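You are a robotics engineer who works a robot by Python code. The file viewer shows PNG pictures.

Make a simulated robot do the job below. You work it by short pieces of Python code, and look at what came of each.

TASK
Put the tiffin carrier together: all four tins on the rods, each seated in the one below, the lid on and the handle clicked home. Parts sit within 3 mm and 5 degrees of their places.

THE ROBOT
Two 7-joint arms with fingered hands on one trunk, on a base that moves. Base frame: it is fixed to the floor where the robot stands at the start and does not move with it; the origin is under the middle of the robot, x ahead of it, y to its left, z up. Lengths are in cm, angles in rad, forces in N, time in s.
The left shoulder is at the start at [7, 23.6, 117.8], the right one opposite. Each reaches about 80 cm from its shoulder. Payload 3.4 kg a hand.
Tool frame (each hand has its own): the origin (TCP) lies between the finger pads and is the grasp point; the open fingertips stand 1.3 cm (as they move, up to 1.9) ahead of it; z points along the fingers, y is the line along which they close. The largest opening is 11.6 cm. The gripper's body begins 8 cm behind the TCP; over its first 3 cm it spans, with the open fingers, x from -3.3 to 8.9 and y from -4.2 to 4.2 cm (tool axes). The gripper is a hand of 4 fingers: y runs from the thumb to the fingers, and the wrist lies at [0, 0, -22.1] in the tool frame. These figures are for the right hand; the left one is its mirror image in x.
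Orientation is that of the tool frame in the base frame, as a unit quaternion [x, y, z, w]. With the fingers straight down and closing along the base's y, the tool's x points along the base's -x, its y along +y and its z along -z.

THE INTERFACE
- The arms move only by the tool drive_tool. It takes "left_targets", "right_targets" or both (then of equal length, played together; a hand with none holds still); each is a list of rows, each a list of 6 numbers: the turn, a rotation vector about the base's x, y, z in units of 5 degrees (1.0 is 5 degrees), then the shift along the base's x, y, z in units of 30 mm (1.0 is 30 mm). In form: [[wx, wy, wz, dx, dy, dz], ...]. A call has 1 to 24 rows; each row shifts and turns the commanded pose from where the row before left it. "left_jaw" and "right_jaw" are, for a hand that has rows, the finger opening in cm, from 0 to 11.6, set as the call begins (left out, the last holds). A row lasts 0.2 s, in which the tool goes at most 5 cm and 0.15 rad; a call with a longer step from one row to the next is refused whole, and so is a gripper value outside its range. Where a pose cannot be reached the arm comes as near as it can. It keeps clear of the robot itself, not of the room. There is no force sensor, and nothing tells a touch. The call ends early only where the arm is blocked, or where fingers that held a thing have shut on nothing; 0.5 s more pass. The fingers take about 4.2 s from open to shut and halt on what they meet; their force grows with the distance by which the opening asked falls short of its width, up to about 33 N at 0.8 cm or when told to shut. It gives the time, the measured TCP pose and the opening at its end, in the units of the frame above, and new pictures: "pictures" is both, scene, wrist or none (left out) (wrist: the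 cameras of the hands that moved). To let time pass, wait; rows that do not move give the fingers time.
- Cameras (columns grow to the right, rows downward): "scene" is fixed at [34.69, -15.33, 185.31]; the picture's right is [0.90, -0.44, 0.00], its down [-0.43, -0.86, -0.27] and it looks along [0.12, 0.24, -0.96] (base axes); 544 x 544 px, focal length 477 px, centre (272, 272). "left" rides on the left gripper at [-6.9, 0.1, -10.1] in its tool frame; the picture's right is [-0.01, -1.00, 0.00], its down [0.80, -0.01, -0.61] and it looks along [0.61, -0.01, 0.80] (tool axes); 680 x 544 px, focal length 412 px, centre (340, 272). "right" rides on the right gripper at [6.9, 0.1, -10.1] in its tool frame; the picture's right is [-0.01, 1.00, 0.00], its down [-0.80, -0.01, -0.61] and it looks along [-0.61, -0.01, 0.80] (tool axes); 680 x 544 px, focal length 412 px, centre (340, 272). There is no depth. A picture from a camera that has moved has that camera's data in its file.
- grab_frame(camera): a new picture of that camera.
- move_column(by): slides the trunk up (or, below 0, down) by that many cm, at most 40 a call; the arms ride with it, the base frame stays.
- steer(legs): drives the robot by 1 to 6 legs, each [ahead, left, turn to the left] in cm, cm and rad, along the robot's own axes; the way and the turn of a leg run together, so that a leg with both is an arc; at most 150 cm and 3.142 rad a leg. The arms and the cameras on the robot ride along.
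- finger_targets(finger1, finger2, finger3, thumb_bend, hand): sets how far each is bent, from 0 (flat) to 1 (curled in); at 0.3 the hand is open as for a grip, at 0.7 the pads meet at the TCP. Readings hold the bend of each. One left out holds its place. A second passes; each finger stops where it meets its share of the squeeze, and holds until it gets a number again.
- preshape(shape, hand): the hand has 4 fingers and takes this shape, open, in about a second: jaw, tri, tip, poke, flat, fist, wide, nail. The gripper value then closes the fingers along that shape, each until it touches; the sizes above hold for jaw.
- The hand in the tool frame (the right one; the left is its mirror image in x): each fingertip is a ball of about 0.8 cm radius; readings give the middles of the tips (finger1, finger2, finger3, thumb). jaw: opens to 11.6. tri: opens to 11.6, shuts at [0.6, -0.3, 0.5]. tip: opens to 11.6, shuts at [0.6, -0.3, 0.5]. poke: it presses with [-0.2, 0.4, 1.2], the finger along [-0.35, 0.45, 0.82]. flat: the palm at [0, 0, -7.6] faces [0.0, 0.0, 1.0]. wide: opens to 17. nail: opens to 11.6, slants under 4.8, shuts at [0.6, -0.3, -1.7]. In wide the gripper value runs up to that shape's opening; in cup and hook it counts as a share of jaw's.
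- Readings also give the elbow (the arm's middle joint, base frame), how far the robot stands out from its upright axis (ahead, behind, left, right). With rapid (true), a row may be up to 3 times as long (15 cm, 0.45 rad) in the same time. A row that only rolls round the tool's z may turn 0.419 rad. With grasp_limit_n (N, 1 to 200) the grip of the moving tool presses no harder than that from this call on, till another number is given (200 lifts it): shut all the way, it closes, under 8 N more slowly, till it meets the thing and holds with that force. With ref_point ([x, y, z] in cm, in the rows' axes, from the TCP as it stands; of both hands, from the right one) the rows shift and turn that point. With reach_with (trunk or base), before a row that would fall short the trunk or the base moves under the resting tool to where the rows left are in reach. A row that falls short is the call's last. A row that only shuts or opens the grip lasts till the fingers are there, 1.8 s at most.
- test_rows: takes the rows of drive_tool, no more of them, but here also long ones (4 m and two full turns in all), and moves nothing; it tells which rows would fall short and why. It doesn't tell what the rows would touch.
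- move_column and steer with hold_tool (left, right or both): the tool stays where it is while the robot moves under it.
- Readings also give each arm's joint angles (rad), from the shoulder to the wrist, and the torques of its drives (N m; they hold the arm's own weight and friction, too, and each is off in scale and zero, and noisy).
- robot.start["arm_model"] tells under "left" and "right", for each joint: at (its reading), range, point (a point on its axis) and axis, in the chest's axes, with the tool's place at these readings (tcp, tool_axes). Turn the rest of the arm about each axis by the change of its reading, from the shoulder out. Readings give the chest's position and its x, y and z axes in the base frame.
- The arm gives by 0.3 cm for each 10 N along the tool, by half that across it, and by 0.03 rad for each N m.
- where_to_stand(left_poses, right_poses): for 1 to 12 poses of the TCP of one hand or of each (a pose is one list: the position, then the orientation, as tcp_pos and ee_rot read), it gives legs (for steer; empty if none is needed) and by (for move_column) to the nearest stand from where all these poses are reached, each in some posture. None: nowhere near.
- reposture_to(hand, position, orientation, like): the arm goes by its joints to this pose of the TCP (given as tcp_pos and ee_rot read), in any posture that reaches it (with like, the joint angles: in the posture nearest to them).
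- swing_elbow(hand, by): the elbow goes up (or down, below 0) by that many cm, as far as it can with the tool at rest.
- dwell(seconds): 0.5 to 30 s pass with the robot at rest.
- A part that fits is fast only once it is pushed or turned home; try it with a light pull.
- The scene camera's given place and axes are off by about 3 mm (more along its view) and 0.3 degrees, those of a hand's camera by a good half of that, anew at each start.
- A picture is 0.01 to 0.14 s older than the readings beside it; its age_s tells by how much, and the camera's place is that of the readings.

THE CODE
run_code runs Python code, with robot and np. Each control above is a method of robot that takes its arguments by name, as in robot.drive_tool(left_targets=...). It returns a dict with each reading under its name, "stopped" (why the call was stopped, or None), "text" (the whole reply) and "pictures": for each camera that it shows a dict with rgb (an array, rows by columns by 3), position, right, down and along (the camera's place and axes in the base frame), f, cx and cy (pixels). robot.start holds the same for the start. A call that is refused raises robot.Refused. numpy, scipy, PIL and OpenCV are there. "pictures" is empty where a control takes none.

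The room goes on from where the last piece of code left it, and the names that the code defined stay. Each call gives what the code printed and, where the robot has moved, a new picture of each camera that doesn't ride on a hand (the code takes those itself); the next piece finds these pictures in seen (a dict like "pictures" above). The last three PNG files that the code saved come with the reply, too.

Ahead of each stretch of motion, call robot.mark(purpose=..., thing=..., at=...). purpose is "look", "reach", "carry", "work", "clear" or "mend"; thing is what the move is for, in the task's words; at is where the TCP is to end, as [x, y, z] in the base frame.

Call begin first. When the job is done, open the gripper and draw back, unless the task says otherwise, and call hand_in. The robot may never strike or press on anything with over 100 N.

Request:
begin()

```text
The code runs in /workdir/runs/start0.
t: 0.0
left_tcp_pos: [50.52, 26.6, 111.48]
left_ee_rot: [0.0, 1.0, 0.0, 0.0]
left_grip_width: 11.6
left_shape: jaw
left_bend: [0.3, 0.3, 0.3, 0.3]
left_fingertips: [[-1.99, 6.55, 0.45], [1.91, 6.67, 0.52], [1.87, -6.67, 0.45], [-1.91, -6.59, 0.42]]
left_joint angles: [1.663, 0.824, -1.201, 1.496, -1.538, 2.011, -0.878]
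left_joint torques: [11.49, -1.4, 5.4, 0.51, 0.01, -0.03, -0.01]
left_elbow: [27.3, 41.95, 120.96]
right_tcp_pos: [27.9, -5.63, 117.36]
right_ee_rot: [0.0, 1.0, -0.001, 0.0]
right_grip_width: 11.6
right_shape: jaw
right_bend: [0.3, 0.3, 0.3, 0.3]
right_fingertips: [[1.89, 6.65, 0.47], [-1.93, 6.65, 0.45], [-1.93, -6.55, 0.44], [1.91, -6.58, 0.48]]
right_joint angles: [1.805, 0.414, -1.018, 2.056, 2.107, -2.009, 0.255]
right_joint torques: [9.28, 0.35, 2.8, -2.35, -0.02, -0.03, -0.09]
right_elbow: [32.08, -32.53, 125.32]
trunk travel left (down, up): [-68.5, 25.5]
robot x, y, heading: [-0.07, -0.1, 0.003]
stands out: [60.2, 26.3, 49.2, 39.1]
chest position: [0.34, 0.11, 117.81]
chest axes: [[1.0, 0.0, -0.0028], [0.0, 1.0, -0.0007], [0.0028, 0.0007, 1.0]]
at 0 s; pictures: scene
```

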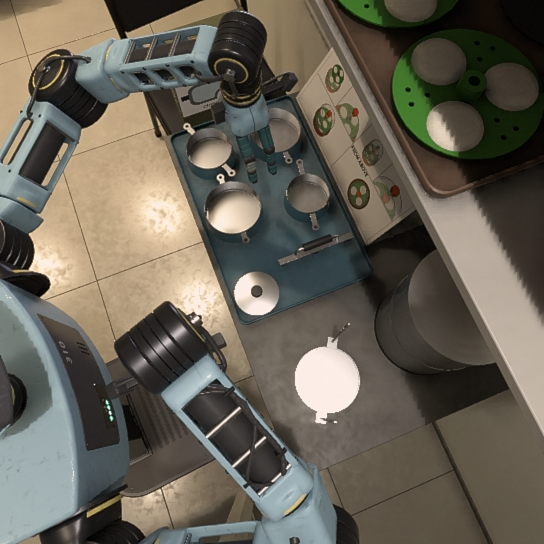

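```python
from PIL import Image
import cv2, json
print(robot.start.keys())
print(robot.start['arm_model'])
P={}
for c in ['scene','left','right']:
    r=robot.grab_frame(camera=c)
    p=r['pictures'][c]; P[c]=p
    print(c,{k:v for k,v in p.items() if k!='rgb'})
Image.fromarray(P['scene']['rgb']).crop((150,60,420,460)).resize((1080,1600),Image.LANCZOS).save('s.png')
Image.fromarray(P['left']['rgb']).resize((1360,1088),Image.LANCZOS).save('l.png')
Image.fromarray(P['right']['rgb']).resize((1360,1088),Image.LANCZOS).save('r.png')
```

```text
dict_keys(['stopped', 'text', 't', 'left_tcp_pos', 'left_ee_rot', 'left_grip_width', 'left_shape', 'left_bend', 'left_fingertips', 'left_joint angles', 'left_joint torques', 'left_elbow', 'right_tcp_pos', 'right_ee_rot', 'right_grip_width', 'right_shape', 'right_bend', 'right_fingertips', 'right_joint angles', 'right_joint torques', 'right_elbow', 'trunk travel left (down, up)', 'robot x, y, heading', 'stands out', 'chest position', 'chest axes', 'pictures', 'arm_model'])
{'left': {'at': [1.66347, 0.82345, -1.19991, 1.49645, -1.53729, 2.01132, -0.8779], 'range': [[-1.15192, 2.96706], [-0.40143, 2.56563], [-2.56563, 2.56563], [0.03491, 2.51327], [-2.86234, 2.86234], [-2.00713, 2.00713], [-3.00197, 3.00197]], 'point': [[6.67, 16.84, 0.04], [6.67, 23.53, 0.04], [12.22, 29.54, 0.58], [27.03, 41.77, 3.05], [35.57, 38.39, 7.32], [49.9, 26.47, 16.17], [49.93, 26.47, 10.67]], 'axis': [[0.0, -1.0, -0.0007], [-0.0954, -0.0007, 0.9954], [-0.6767, -0.7334, -0.0653], [0.3535, -0.2457, -0.9026], [-0.6943, 0.5777, -0.4292], [0.6384, 0.7697, 0.0033], [-0.0045, -0.0006, 1.0]], 'slides': [False, False, False, False, False, False, False], 'tcp': [50.0, 26.48, -5.97], 'tool_axes': [[-1.0, -0.0006, -0.0045], [-0.0006, 1.0, 0.0006], [0.0045, 0.0006, -1.0]]},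 'right': {'at': [1.80537, 0.41364, -1.017, 2.056, 2.10626, -2.0087, 0.25482], 'range': [[-1.15192, 2.96706], [-0.40143, 2.56563], [-2.56563, 2.56563], [0.03491, 2.51327], [-2.86234, 2.86234], [-2.00713, 2.00713], [-3.00197, 3.00197]], 'point': [[6.67, -17.0, 0.02], [6.67, -23.69, 0.01], [13.98, -26.99, 1.78], [31.61, -32.46, 7.59], [31.91, -23.93, 13.04], [27.15, -5.85, 21.78], [27.18, -5.85, 16.28]], 'axis': [[0.0, -1.0, -0.0007], [0.2351, 0.0007, -0.972], [0.89, -0.4022, 0.215], [-0.4055, -0.4821, 0.7767], [-0.2305, 0.8761, 0.4235], [0.9676, 0.2523, 0.0047], [0.0047, 0.0005, -1.0]], 'slides': [False, False, False, False, False, False, False], 'tcp': [27.26, -5.84, -0.36], 'tool_axes': [[-1.0, -0.0002, -0.0047], [-0.0002, 1.0, 0.0005], [0.0047, 0.0005, -1.0]]}}
scene {'position': array([ 34.69, -15.33, 185.31]), 'right': array([ 0.8958, -0.4445,  0.    ]), 'down': array([-0.4276, -0.8618, -0.273 ]), 'along': array([ 0.1213,  0.2445, -0.962 ]), 'f': 477.4, 'cx': 272.0, 'cy': 272.0, 'age_s': 0.102}
left {'position': array([ 57.54,  26.74, 121.57]), 'right': array([ 0.0107, -1.    ,  0.0018]), 'down': array([-0.7947, -0.0073,  0.607 ]), 'along': array([-0.607 , -0.008 , -0.7947]), 'f': 412.0, 'cx': 340.0, 'cy': 272.0, 'age_s': 0.099}
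right {'position': array([ 20.95,  -5.65, 127.3 ]), 'right': array([ 1.e-02,  1.e+00, -2.e-04]), 'down': array([ 0.7955, -0.0079,  0.6058]), 'along': array([ 0.6058, -0.0061, -0.7956]), 'f': 412.0, 'cx': 340.0, 'cy': 272.0, 'age_s': 0.099}
at 0 s; pictures: s.png, l.png, r.png
```

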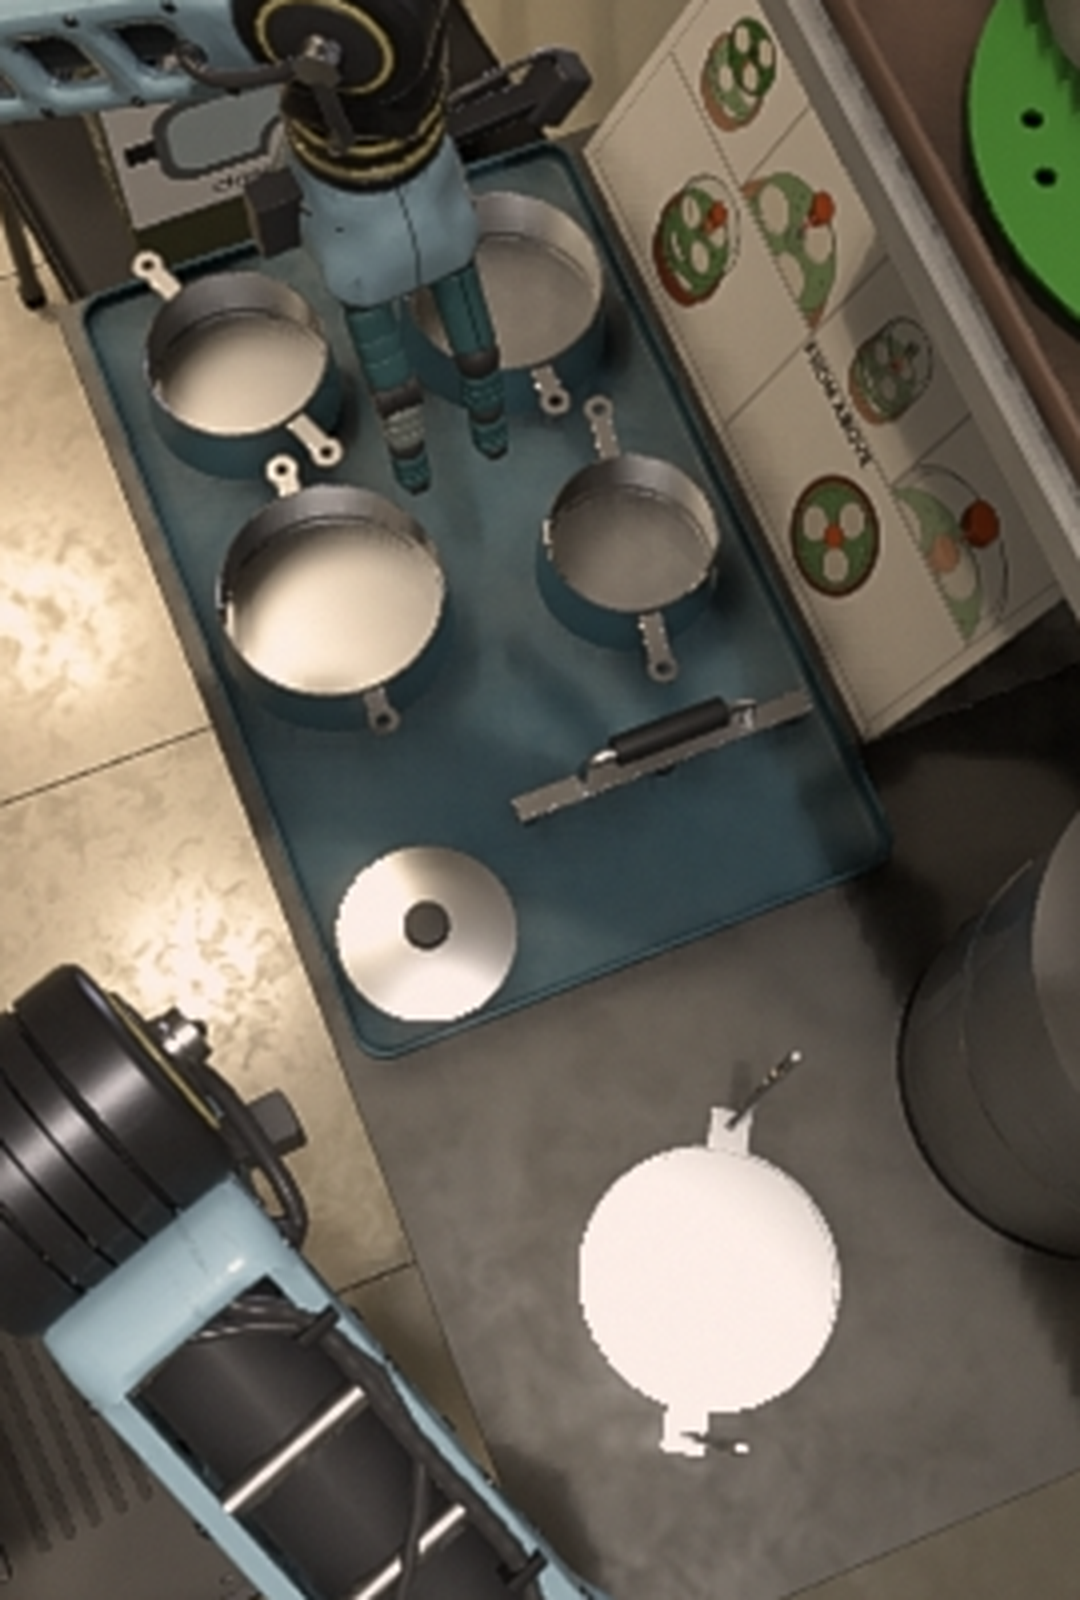

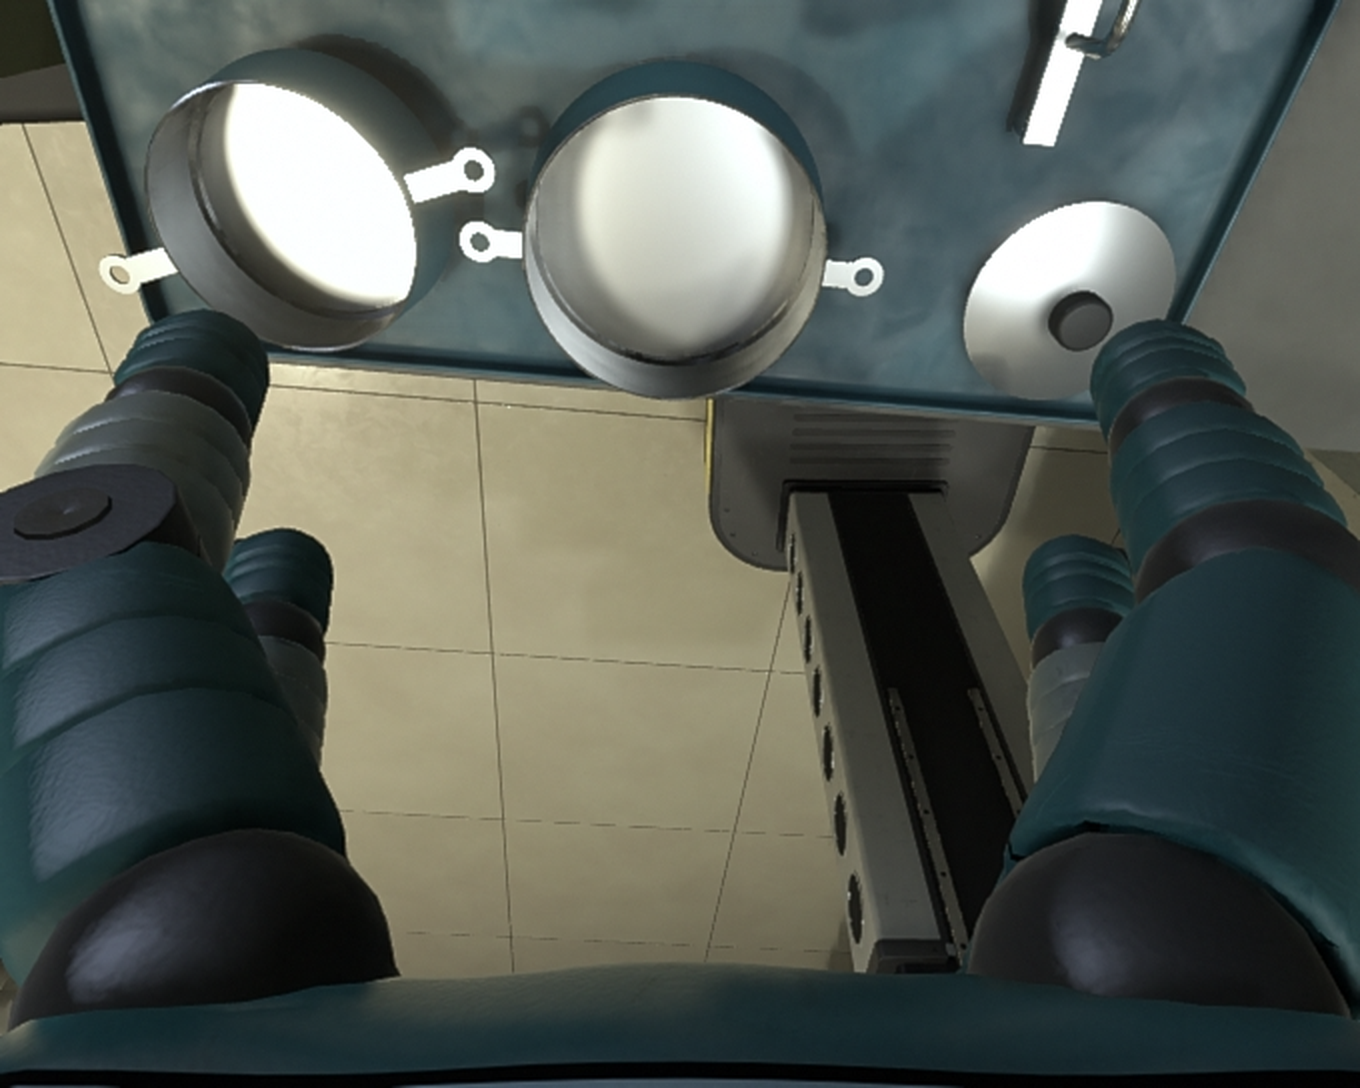

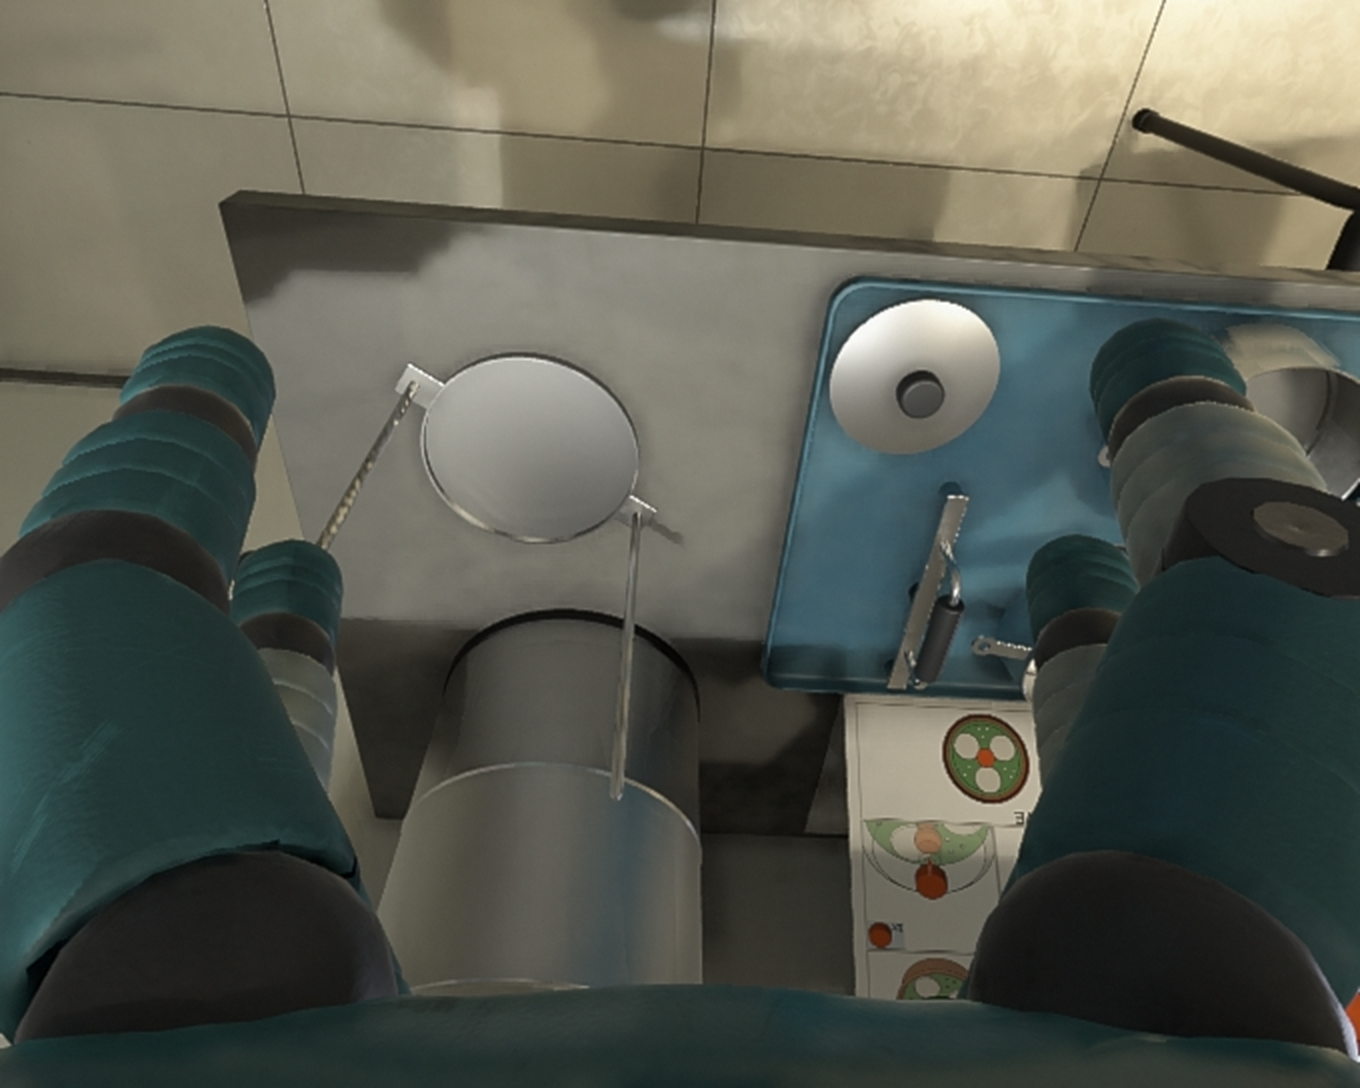

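```python
from scipy.spatial.transform import Rotation as Rot
from scipy.optimize import least_squares
from PIL import ImageDraw
def ray(p,u,v):
    d=p['along']+p['right']*(u-p['cx'])/p['f']+p['down']*(v-p['cy'])/p['f']
    return np.array(p['position'],float),d/np.linalg.norm(d)
def onz(p,u,v,z):
    o,d=ray(p,u,v); return o+d*(z-o[2])/d[2]
def proj(p,X):
    X=np.asarray(X,float)-p['position']
    z=X@p['along']
    return np.stack([p['cx']+p['f']*(X@p['right'])/z,p['cy']+p['f']*(X@p['down'])/z],-1)
def tri(obs):
    A=np.zeros((3,3));b=np.zeros(3)
    for p,u,v in obs:
        o,d=ray(p,u,v);M=np.eye(3)-np.outer(d,d);A+=M;b+=M@o
    X=np.linalg.solve(A,b)
    return X,[np.round(proj(p,X)-[u,v],1) for p,u,v in obs]
def zoom(p,box,s,name,marks=None,gamma=1.0,grid=10):
    # pixel coords continuous: pixel i covers [i,i+1]
    a=p['rgb'] if isinstance(p,dict) else p
    a=(255*(np.asarray(a)/255.)**gamma).astype(np.uint8)
    im=Image.fromarray(a).crop(box).resize(((box[2]-box[0])*s,(box[3]-box[1])*s),Image.BICUBIC)
    d=ImageDraw.Draw(im)
    for x in range((box[0]//grid+1)*grid,box[2],grid):
        d.line([((x-box[0])*s,0),((x-box[0])*s,8)],fill=(255,255,0)); d.text(((x-box[0])*s+2,8),str(x),fill=(255,255,0))
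    for y in range((box[1]//grid+1)*grid,box[3],grid):
        d.line([(0,(y-box[1])*s),(8,(y-box[1])*s)],fill=(255,255,0)); d.text((10,(y-box[1])*s-4),str(y),fill=(255,255,0))
    if marks is not None:
        for m in marks:
            x,y=(m[0]-box[0])*s,(m[1]-box[1])*s
            d.ellipse([x-1.5,y-1.5,x+1.5,y+1.5],fill=(255,0,0))
    im.save(name)
def avg(c,n=8):
    L=[robot.grab_frame(camera=c)['pictures'][c] for i in range(n)]
    p=dict(L[0]); p['rgb']=np.mean([l['rgb'].astype(float) for l in L],0); 
    print('diff',np.abs(L[0]['rgb'].astype(float)-L[1]['rgb']).mean())
    return p
P0={c:avg(c,4) for c in ['scene','left','right']}
zoom(P0['scene'],(170,95,340,255),8,'s.png')
zoom(P0['scene'],(220,215,380,435),7,'s2.png')
zoom(P0['right'],(400,130,560,370),6,'r.png')
```

```text
diff 0.7996965560121108
diff 4.100458657727797
diff 3.8252595155709344
at 0 s; pictures: s.png, s2.png, r.png
```

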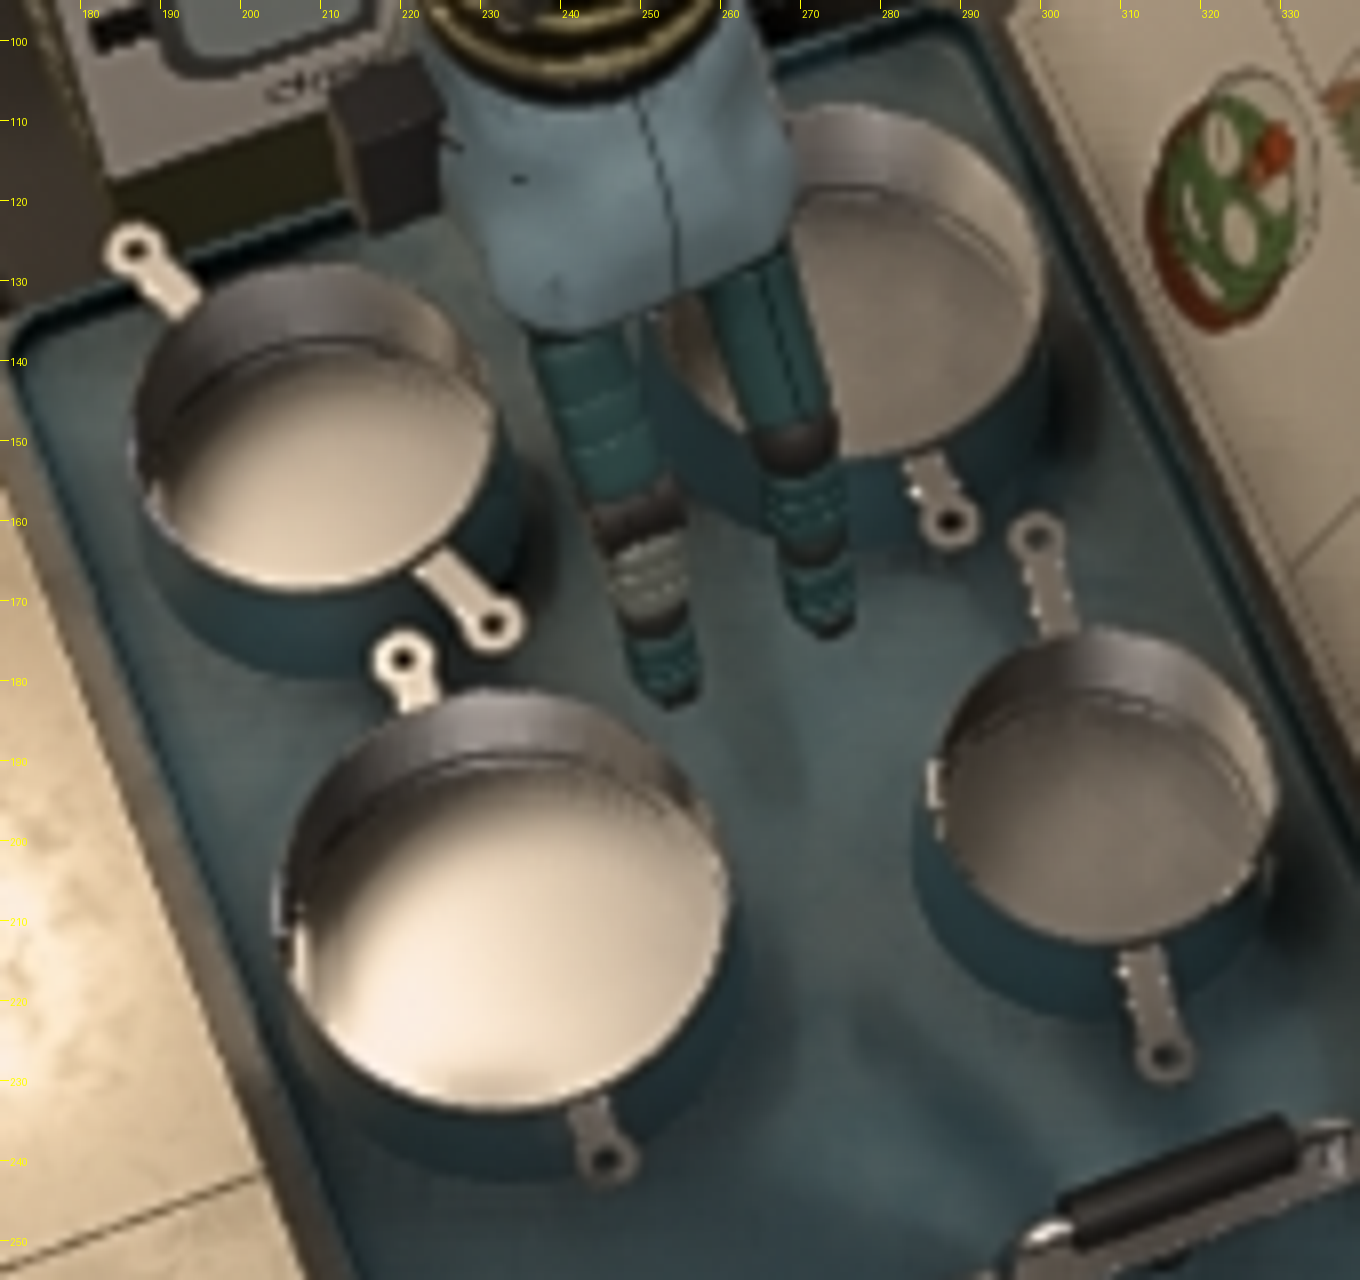

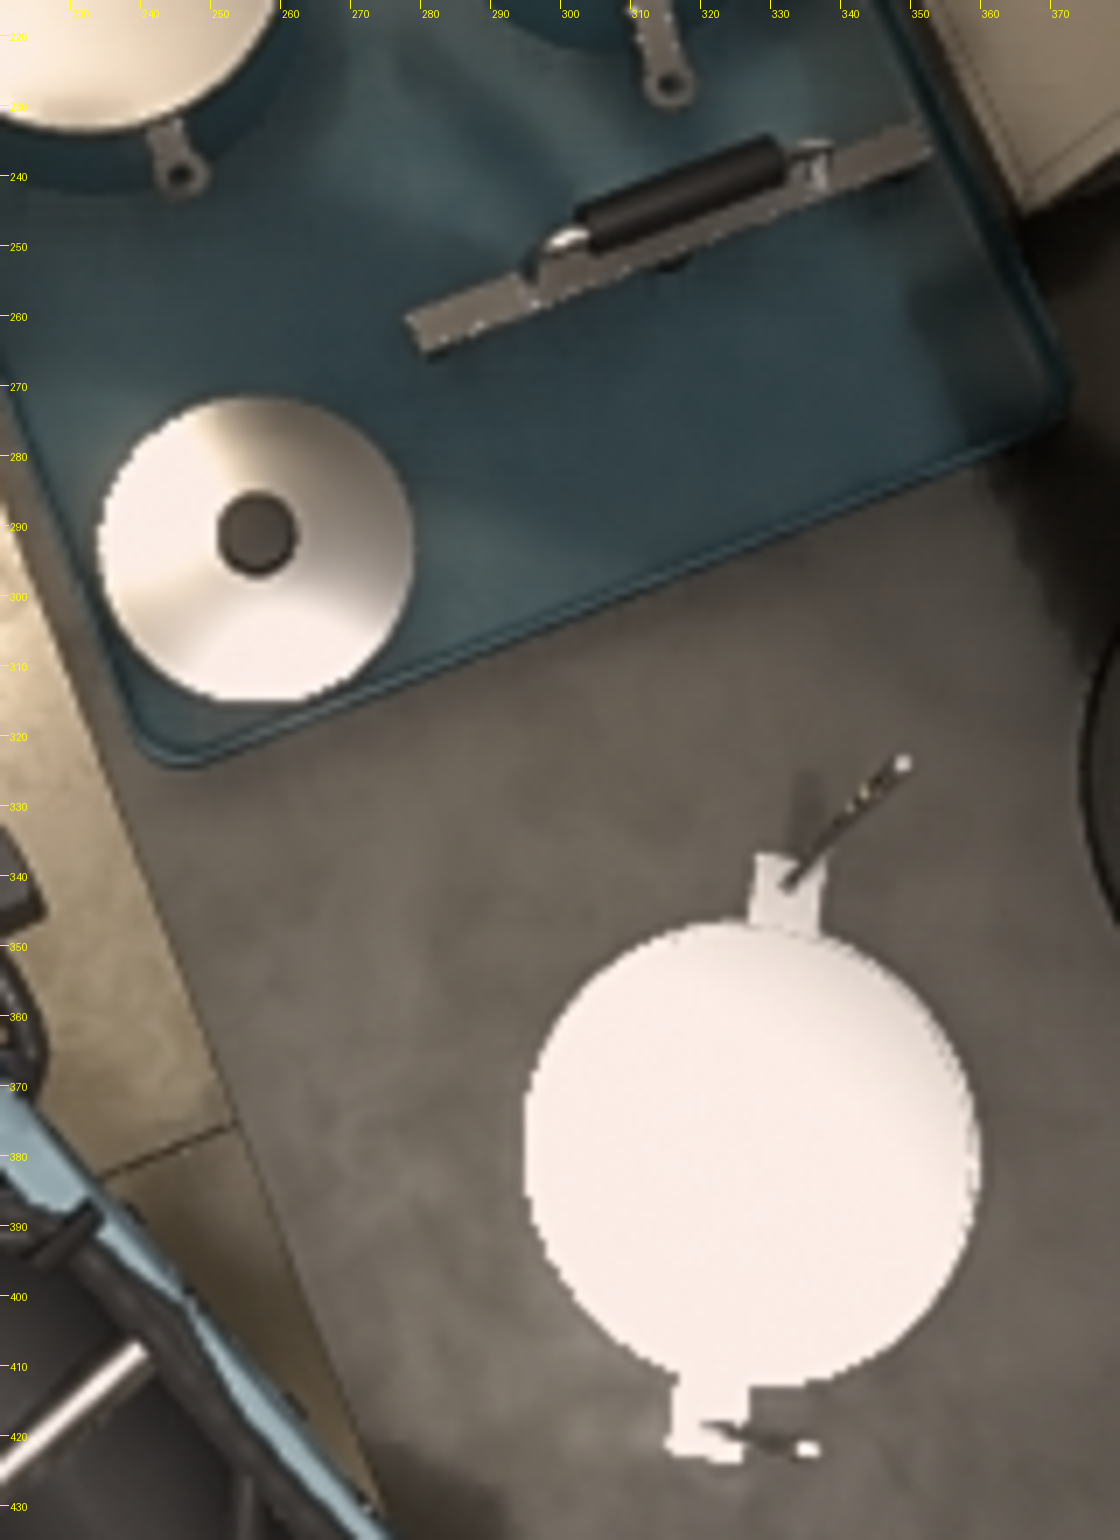

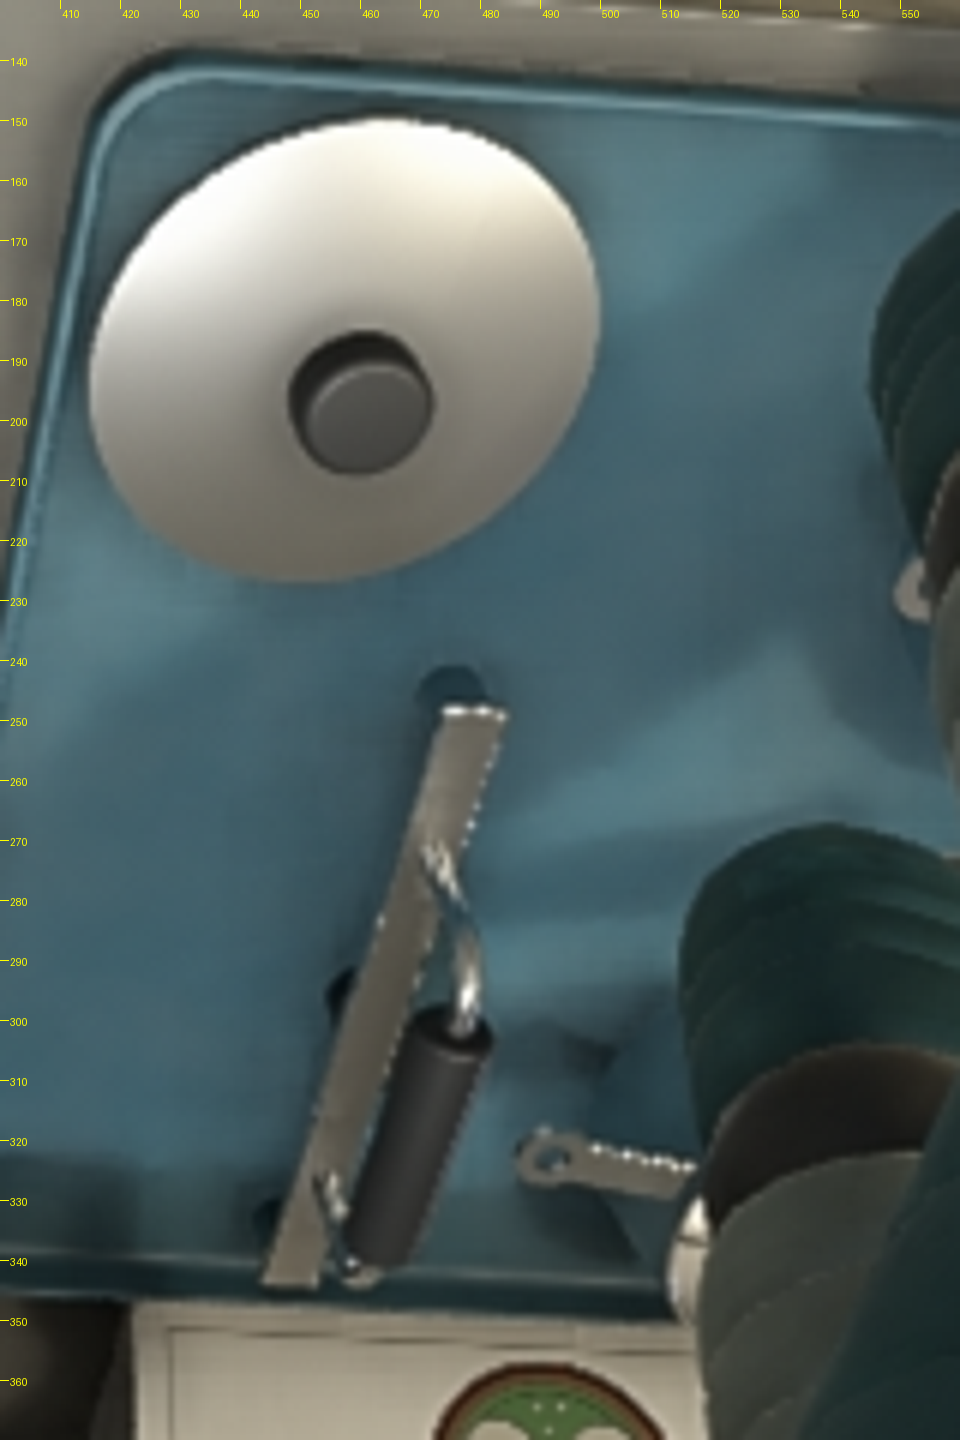

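```python
zoom(P0['left'],(40,10,260,190),7,'l.png')
zoom(P0['left'],(400,0,620,210),7,'l2.png')
zoom(P0['right'],(100,160,350,420),6,'r.png')
```

```text
at 0 s; pictures: l.png, l2.png, r.png
```

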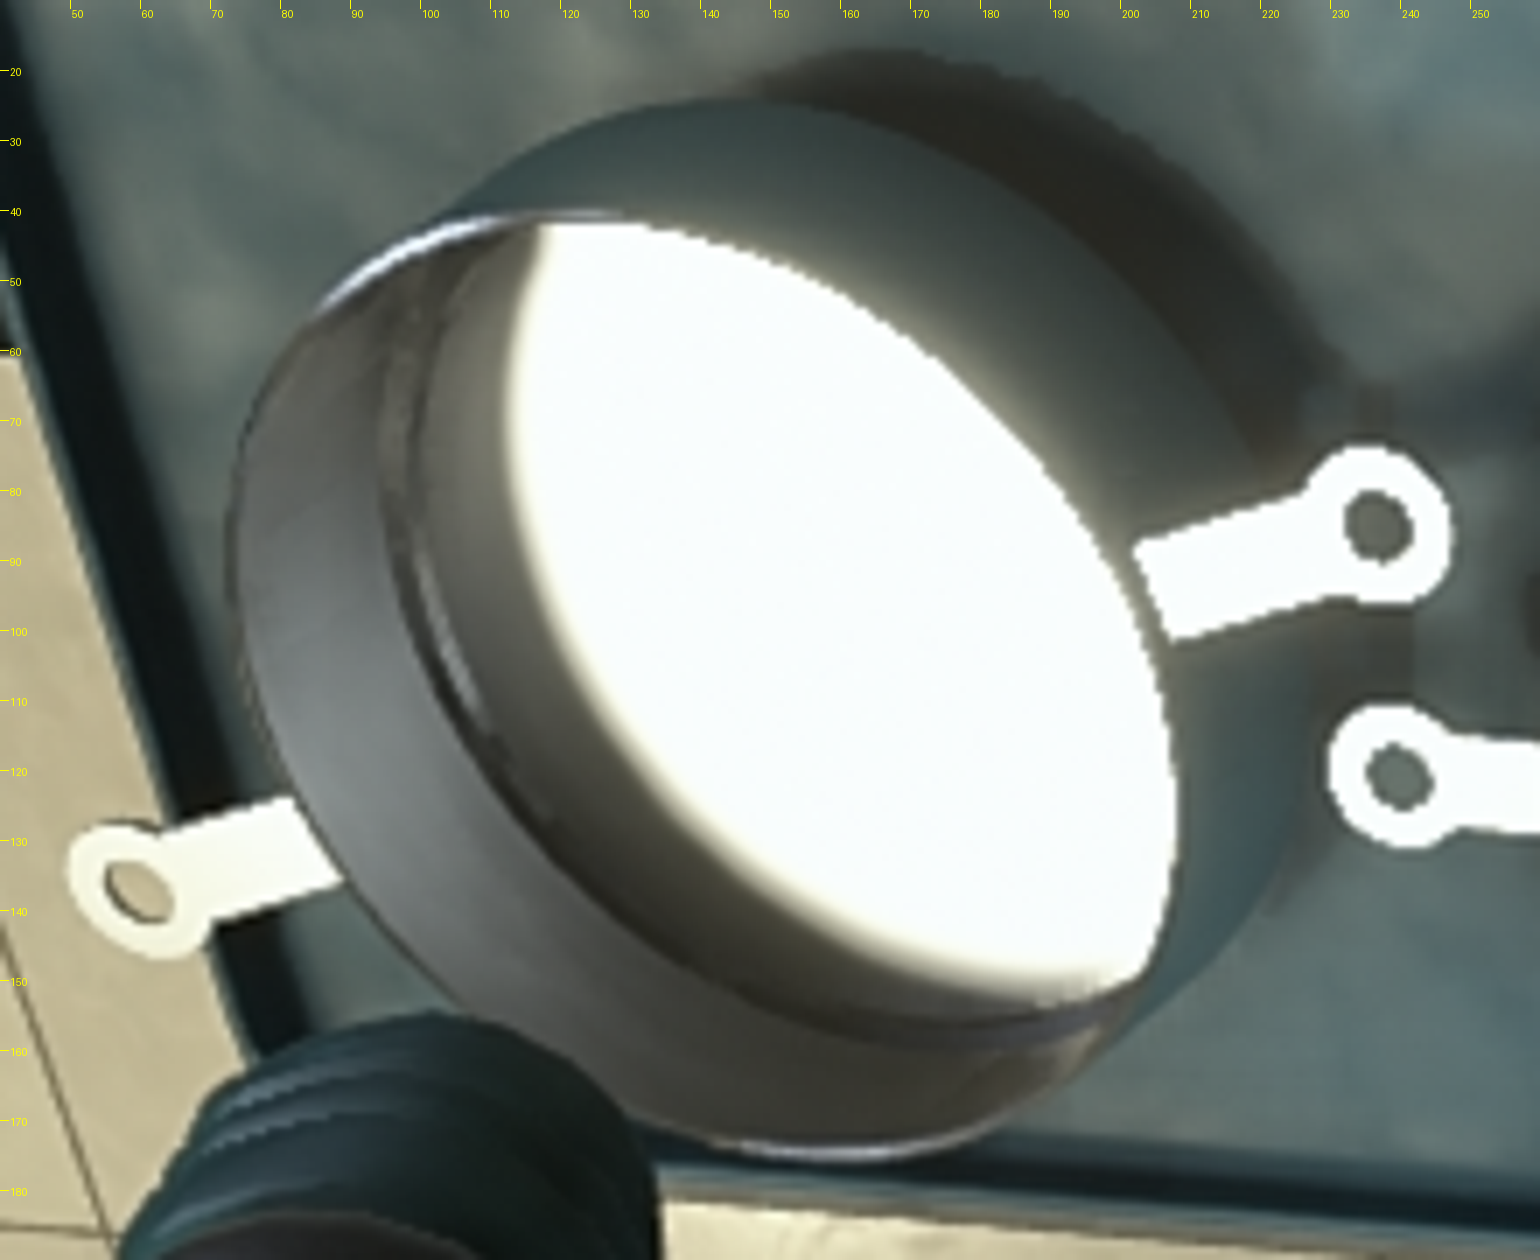

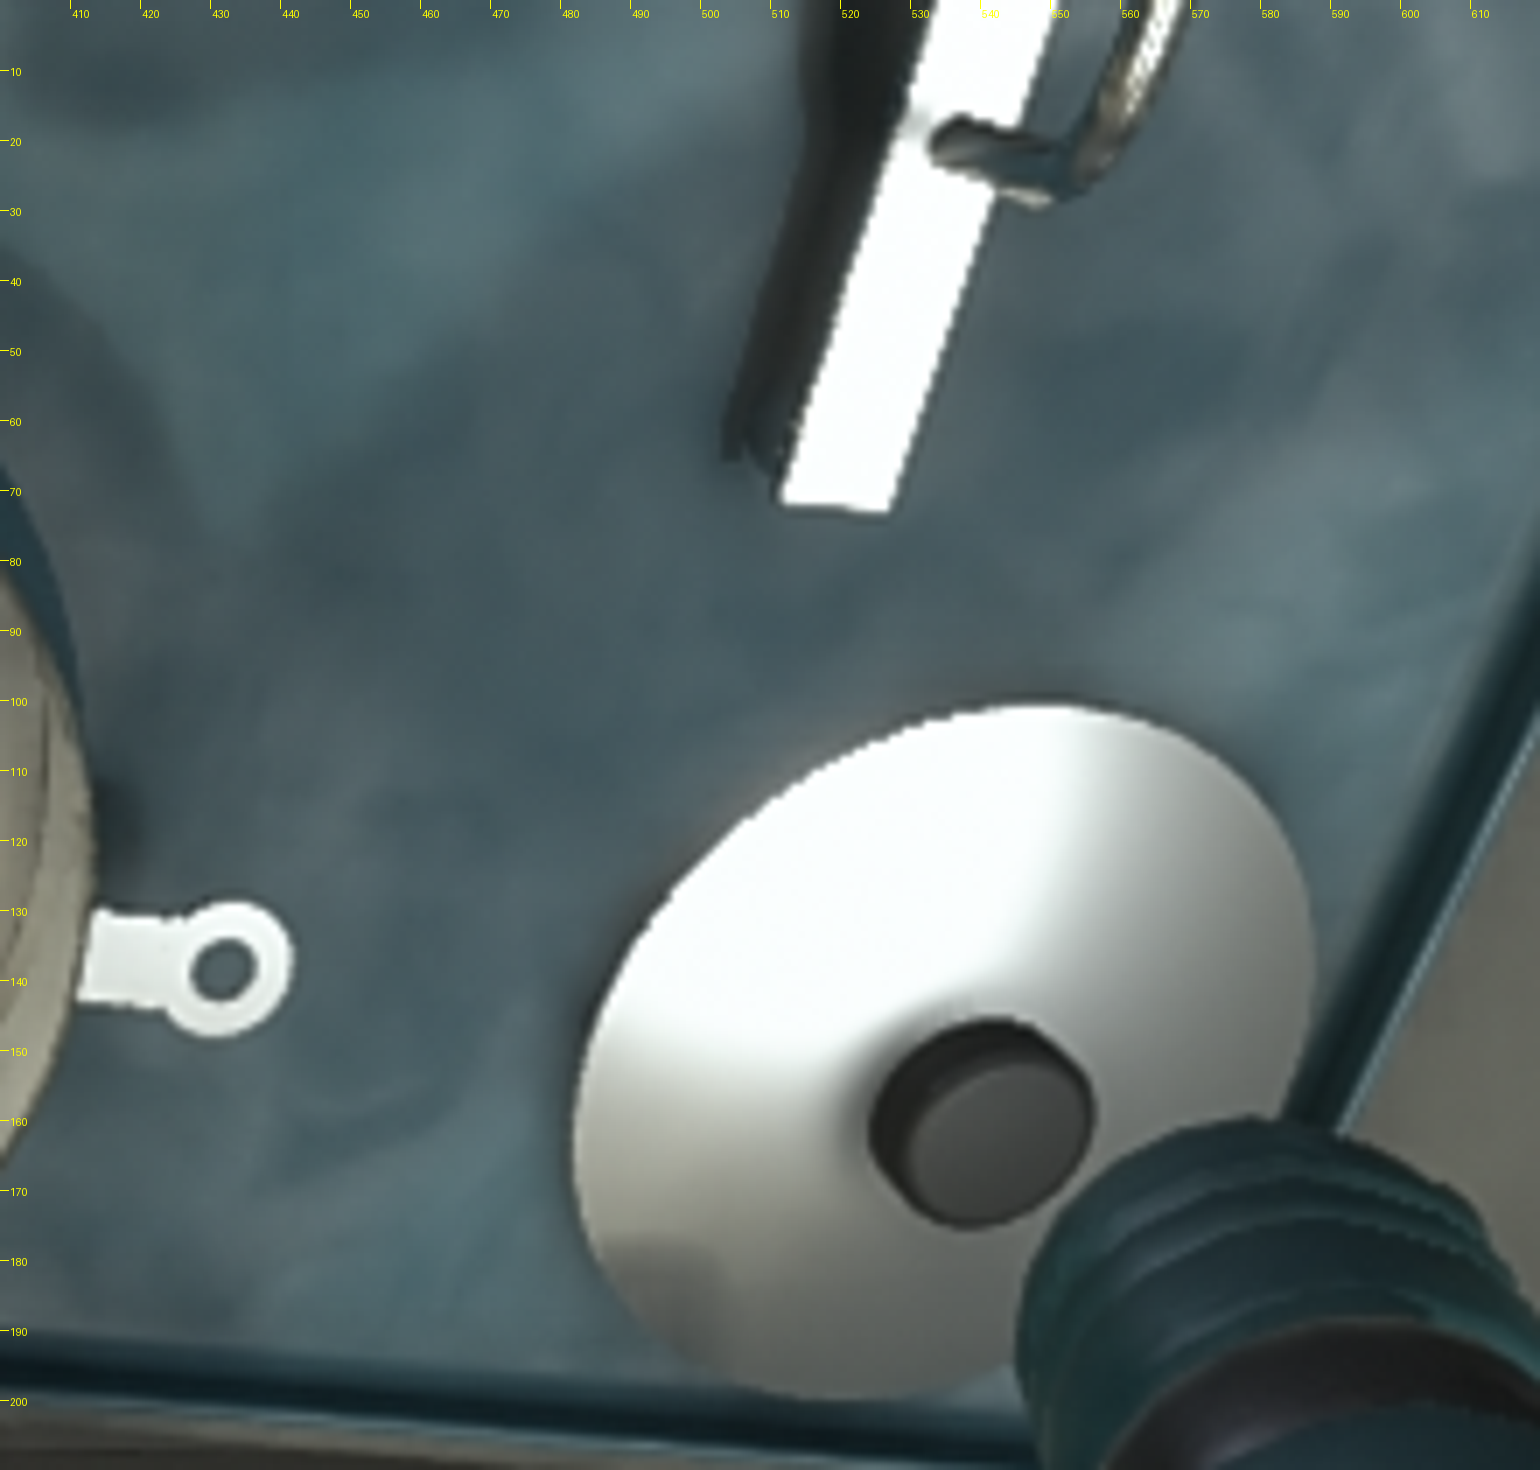

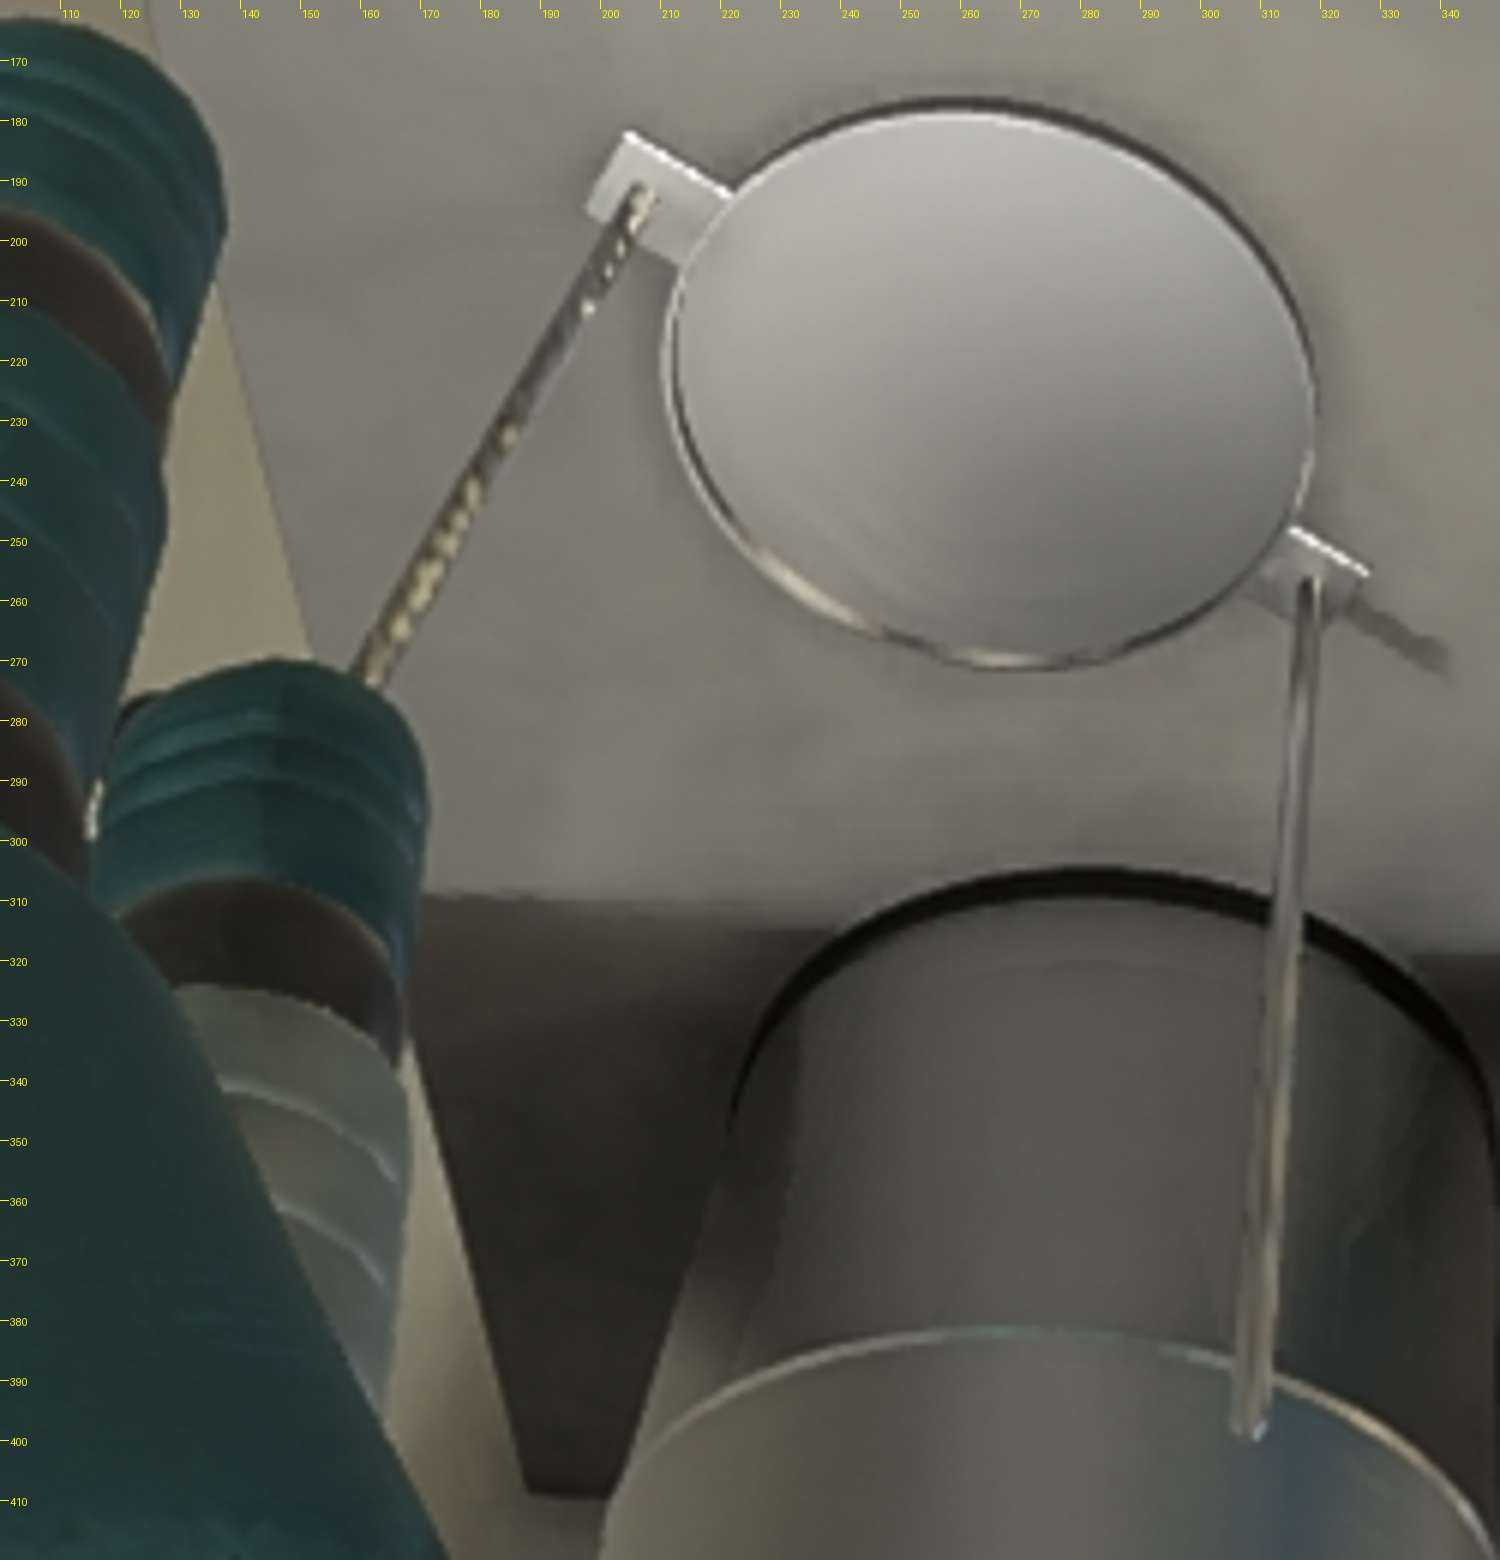

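```python
S,L,R=P0['scene'],P0['left'],P0['right']
def z2(box,s,x,y): return (box[0]+x/s,box[1]+y/s)
s1=lambda x,y:(S,*z2((170,95),8,x,y)); s2=lambda x,y:(S,*z2((220,215),7,x,y))
l1=lambda x,y:(L,*z2((40,10),7,x,y)); l2=lambda x,y:(L,*z2((400,0),7,x,y))
r1=lambda x,y:(R,*z2((400,130),6,x,y)); r2=lambda x,y:(R,*z2((100,160),6,x,y))
O={'C_far':[s1(135,250),l1(139,892)],'C_near':[s1(493,623),l1(1378,526)],
'A_far':[s1(403,659),l1(1400,777)],'A_near':[s1(606,1160),l2(224,970)],
'D_near':[s1(1164,1056),r1(549,1160)],
'knob':[s2(257,533),l2(1000,1143),r1(369,418)],
'h_c1':[s2(404,316),l2(781,504),r1(507,714)],'h_c2':[s2(424,354),l2(889,512),r1(444,709)],
'h_c3':[s2(914,120),r1(317,1288)],'h_c4':[s2(935,153),r1(262,1285)],
'rodLfoot':[s2(788,885),r2(1310,583)],'rodRfoot':[s2(708,1426),r2(644,194)],'rodLtip':[s2(903,763),r2(1249,1428)]}
X0={}
for k,o in O.items():
    X,e=tri(o);X0[k]=X;print(k,X.round(2),e)
print(np.linalg.norm(X0['A_far']-X0['A_near']),np.linalg.norm(X0['C_far']-X0['C_near']),np.linalg.norm(X0['rodLfoot']-X0['rodRfoot']))
print(onz(*s2(808,1449),X0['rodLtip'][2]))
```

```text
C_far [45.04 50.56 86.56] [array([0.1, 0.2]), array([-0.8,  0.2])]
C_near [49.37 34.81 86.69] [array([0.3, 0.2]), array([-0.8,  0.7])]
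A_far [46.58 34.94 86.68] [array([0.2, 0.2]), array([-0.6,  0.6])]
A_near [45.27 18.74 86.74] [array([0.3, 0.1]), array([-0.6,  0.8])]
D_near [60.12 14.38 87.48] [array([0.3, 0.3]), array([ 0.8, -0. ])]
knob [42.6   7.78 85.38] [array([ 0.5, -0.6]), array([0.4, 0.7]), array([-0.3, -1.2])]
h_c1 [50.02 12.25 84.3 ] [array([ 0.9, -0.6]), array([0.7, 1.3]), array([ 0.5, -1.4])]
h_c2 [49.97 10.91 84.22] [array([ 0.6, -0.6]), array([0.9, 0.8]), array([ 0.2, -1.2])]
h_c3 [67.31 10.79 84.65] [array([-0.1, -0.2]), array([-0.3, -0. ])]
h_c4 [67.45  9.53 84.41] [array([-0., -0.]), array([ 0., -0.])]
rodLfoot [52.39 -8.87 82.71] [array([-0. , -0.1]), array([-0.2, -0.1])]
rodRfoot [ 42.82 -21.72  82.68] [array([ 0.1, -0.6]), array([-0.9, -0.5])]
rodLtip [ 52.54  -8.87 104.56] [array([-0.1, -0.1]), array([-0.3, -0.1])]
16.25254910510681 16.327731812969876 16.024811359848037
[ 42.85631418 -21.90653241 104.56224321]
at 0 s; pictures: none, as the robot has not moved
```

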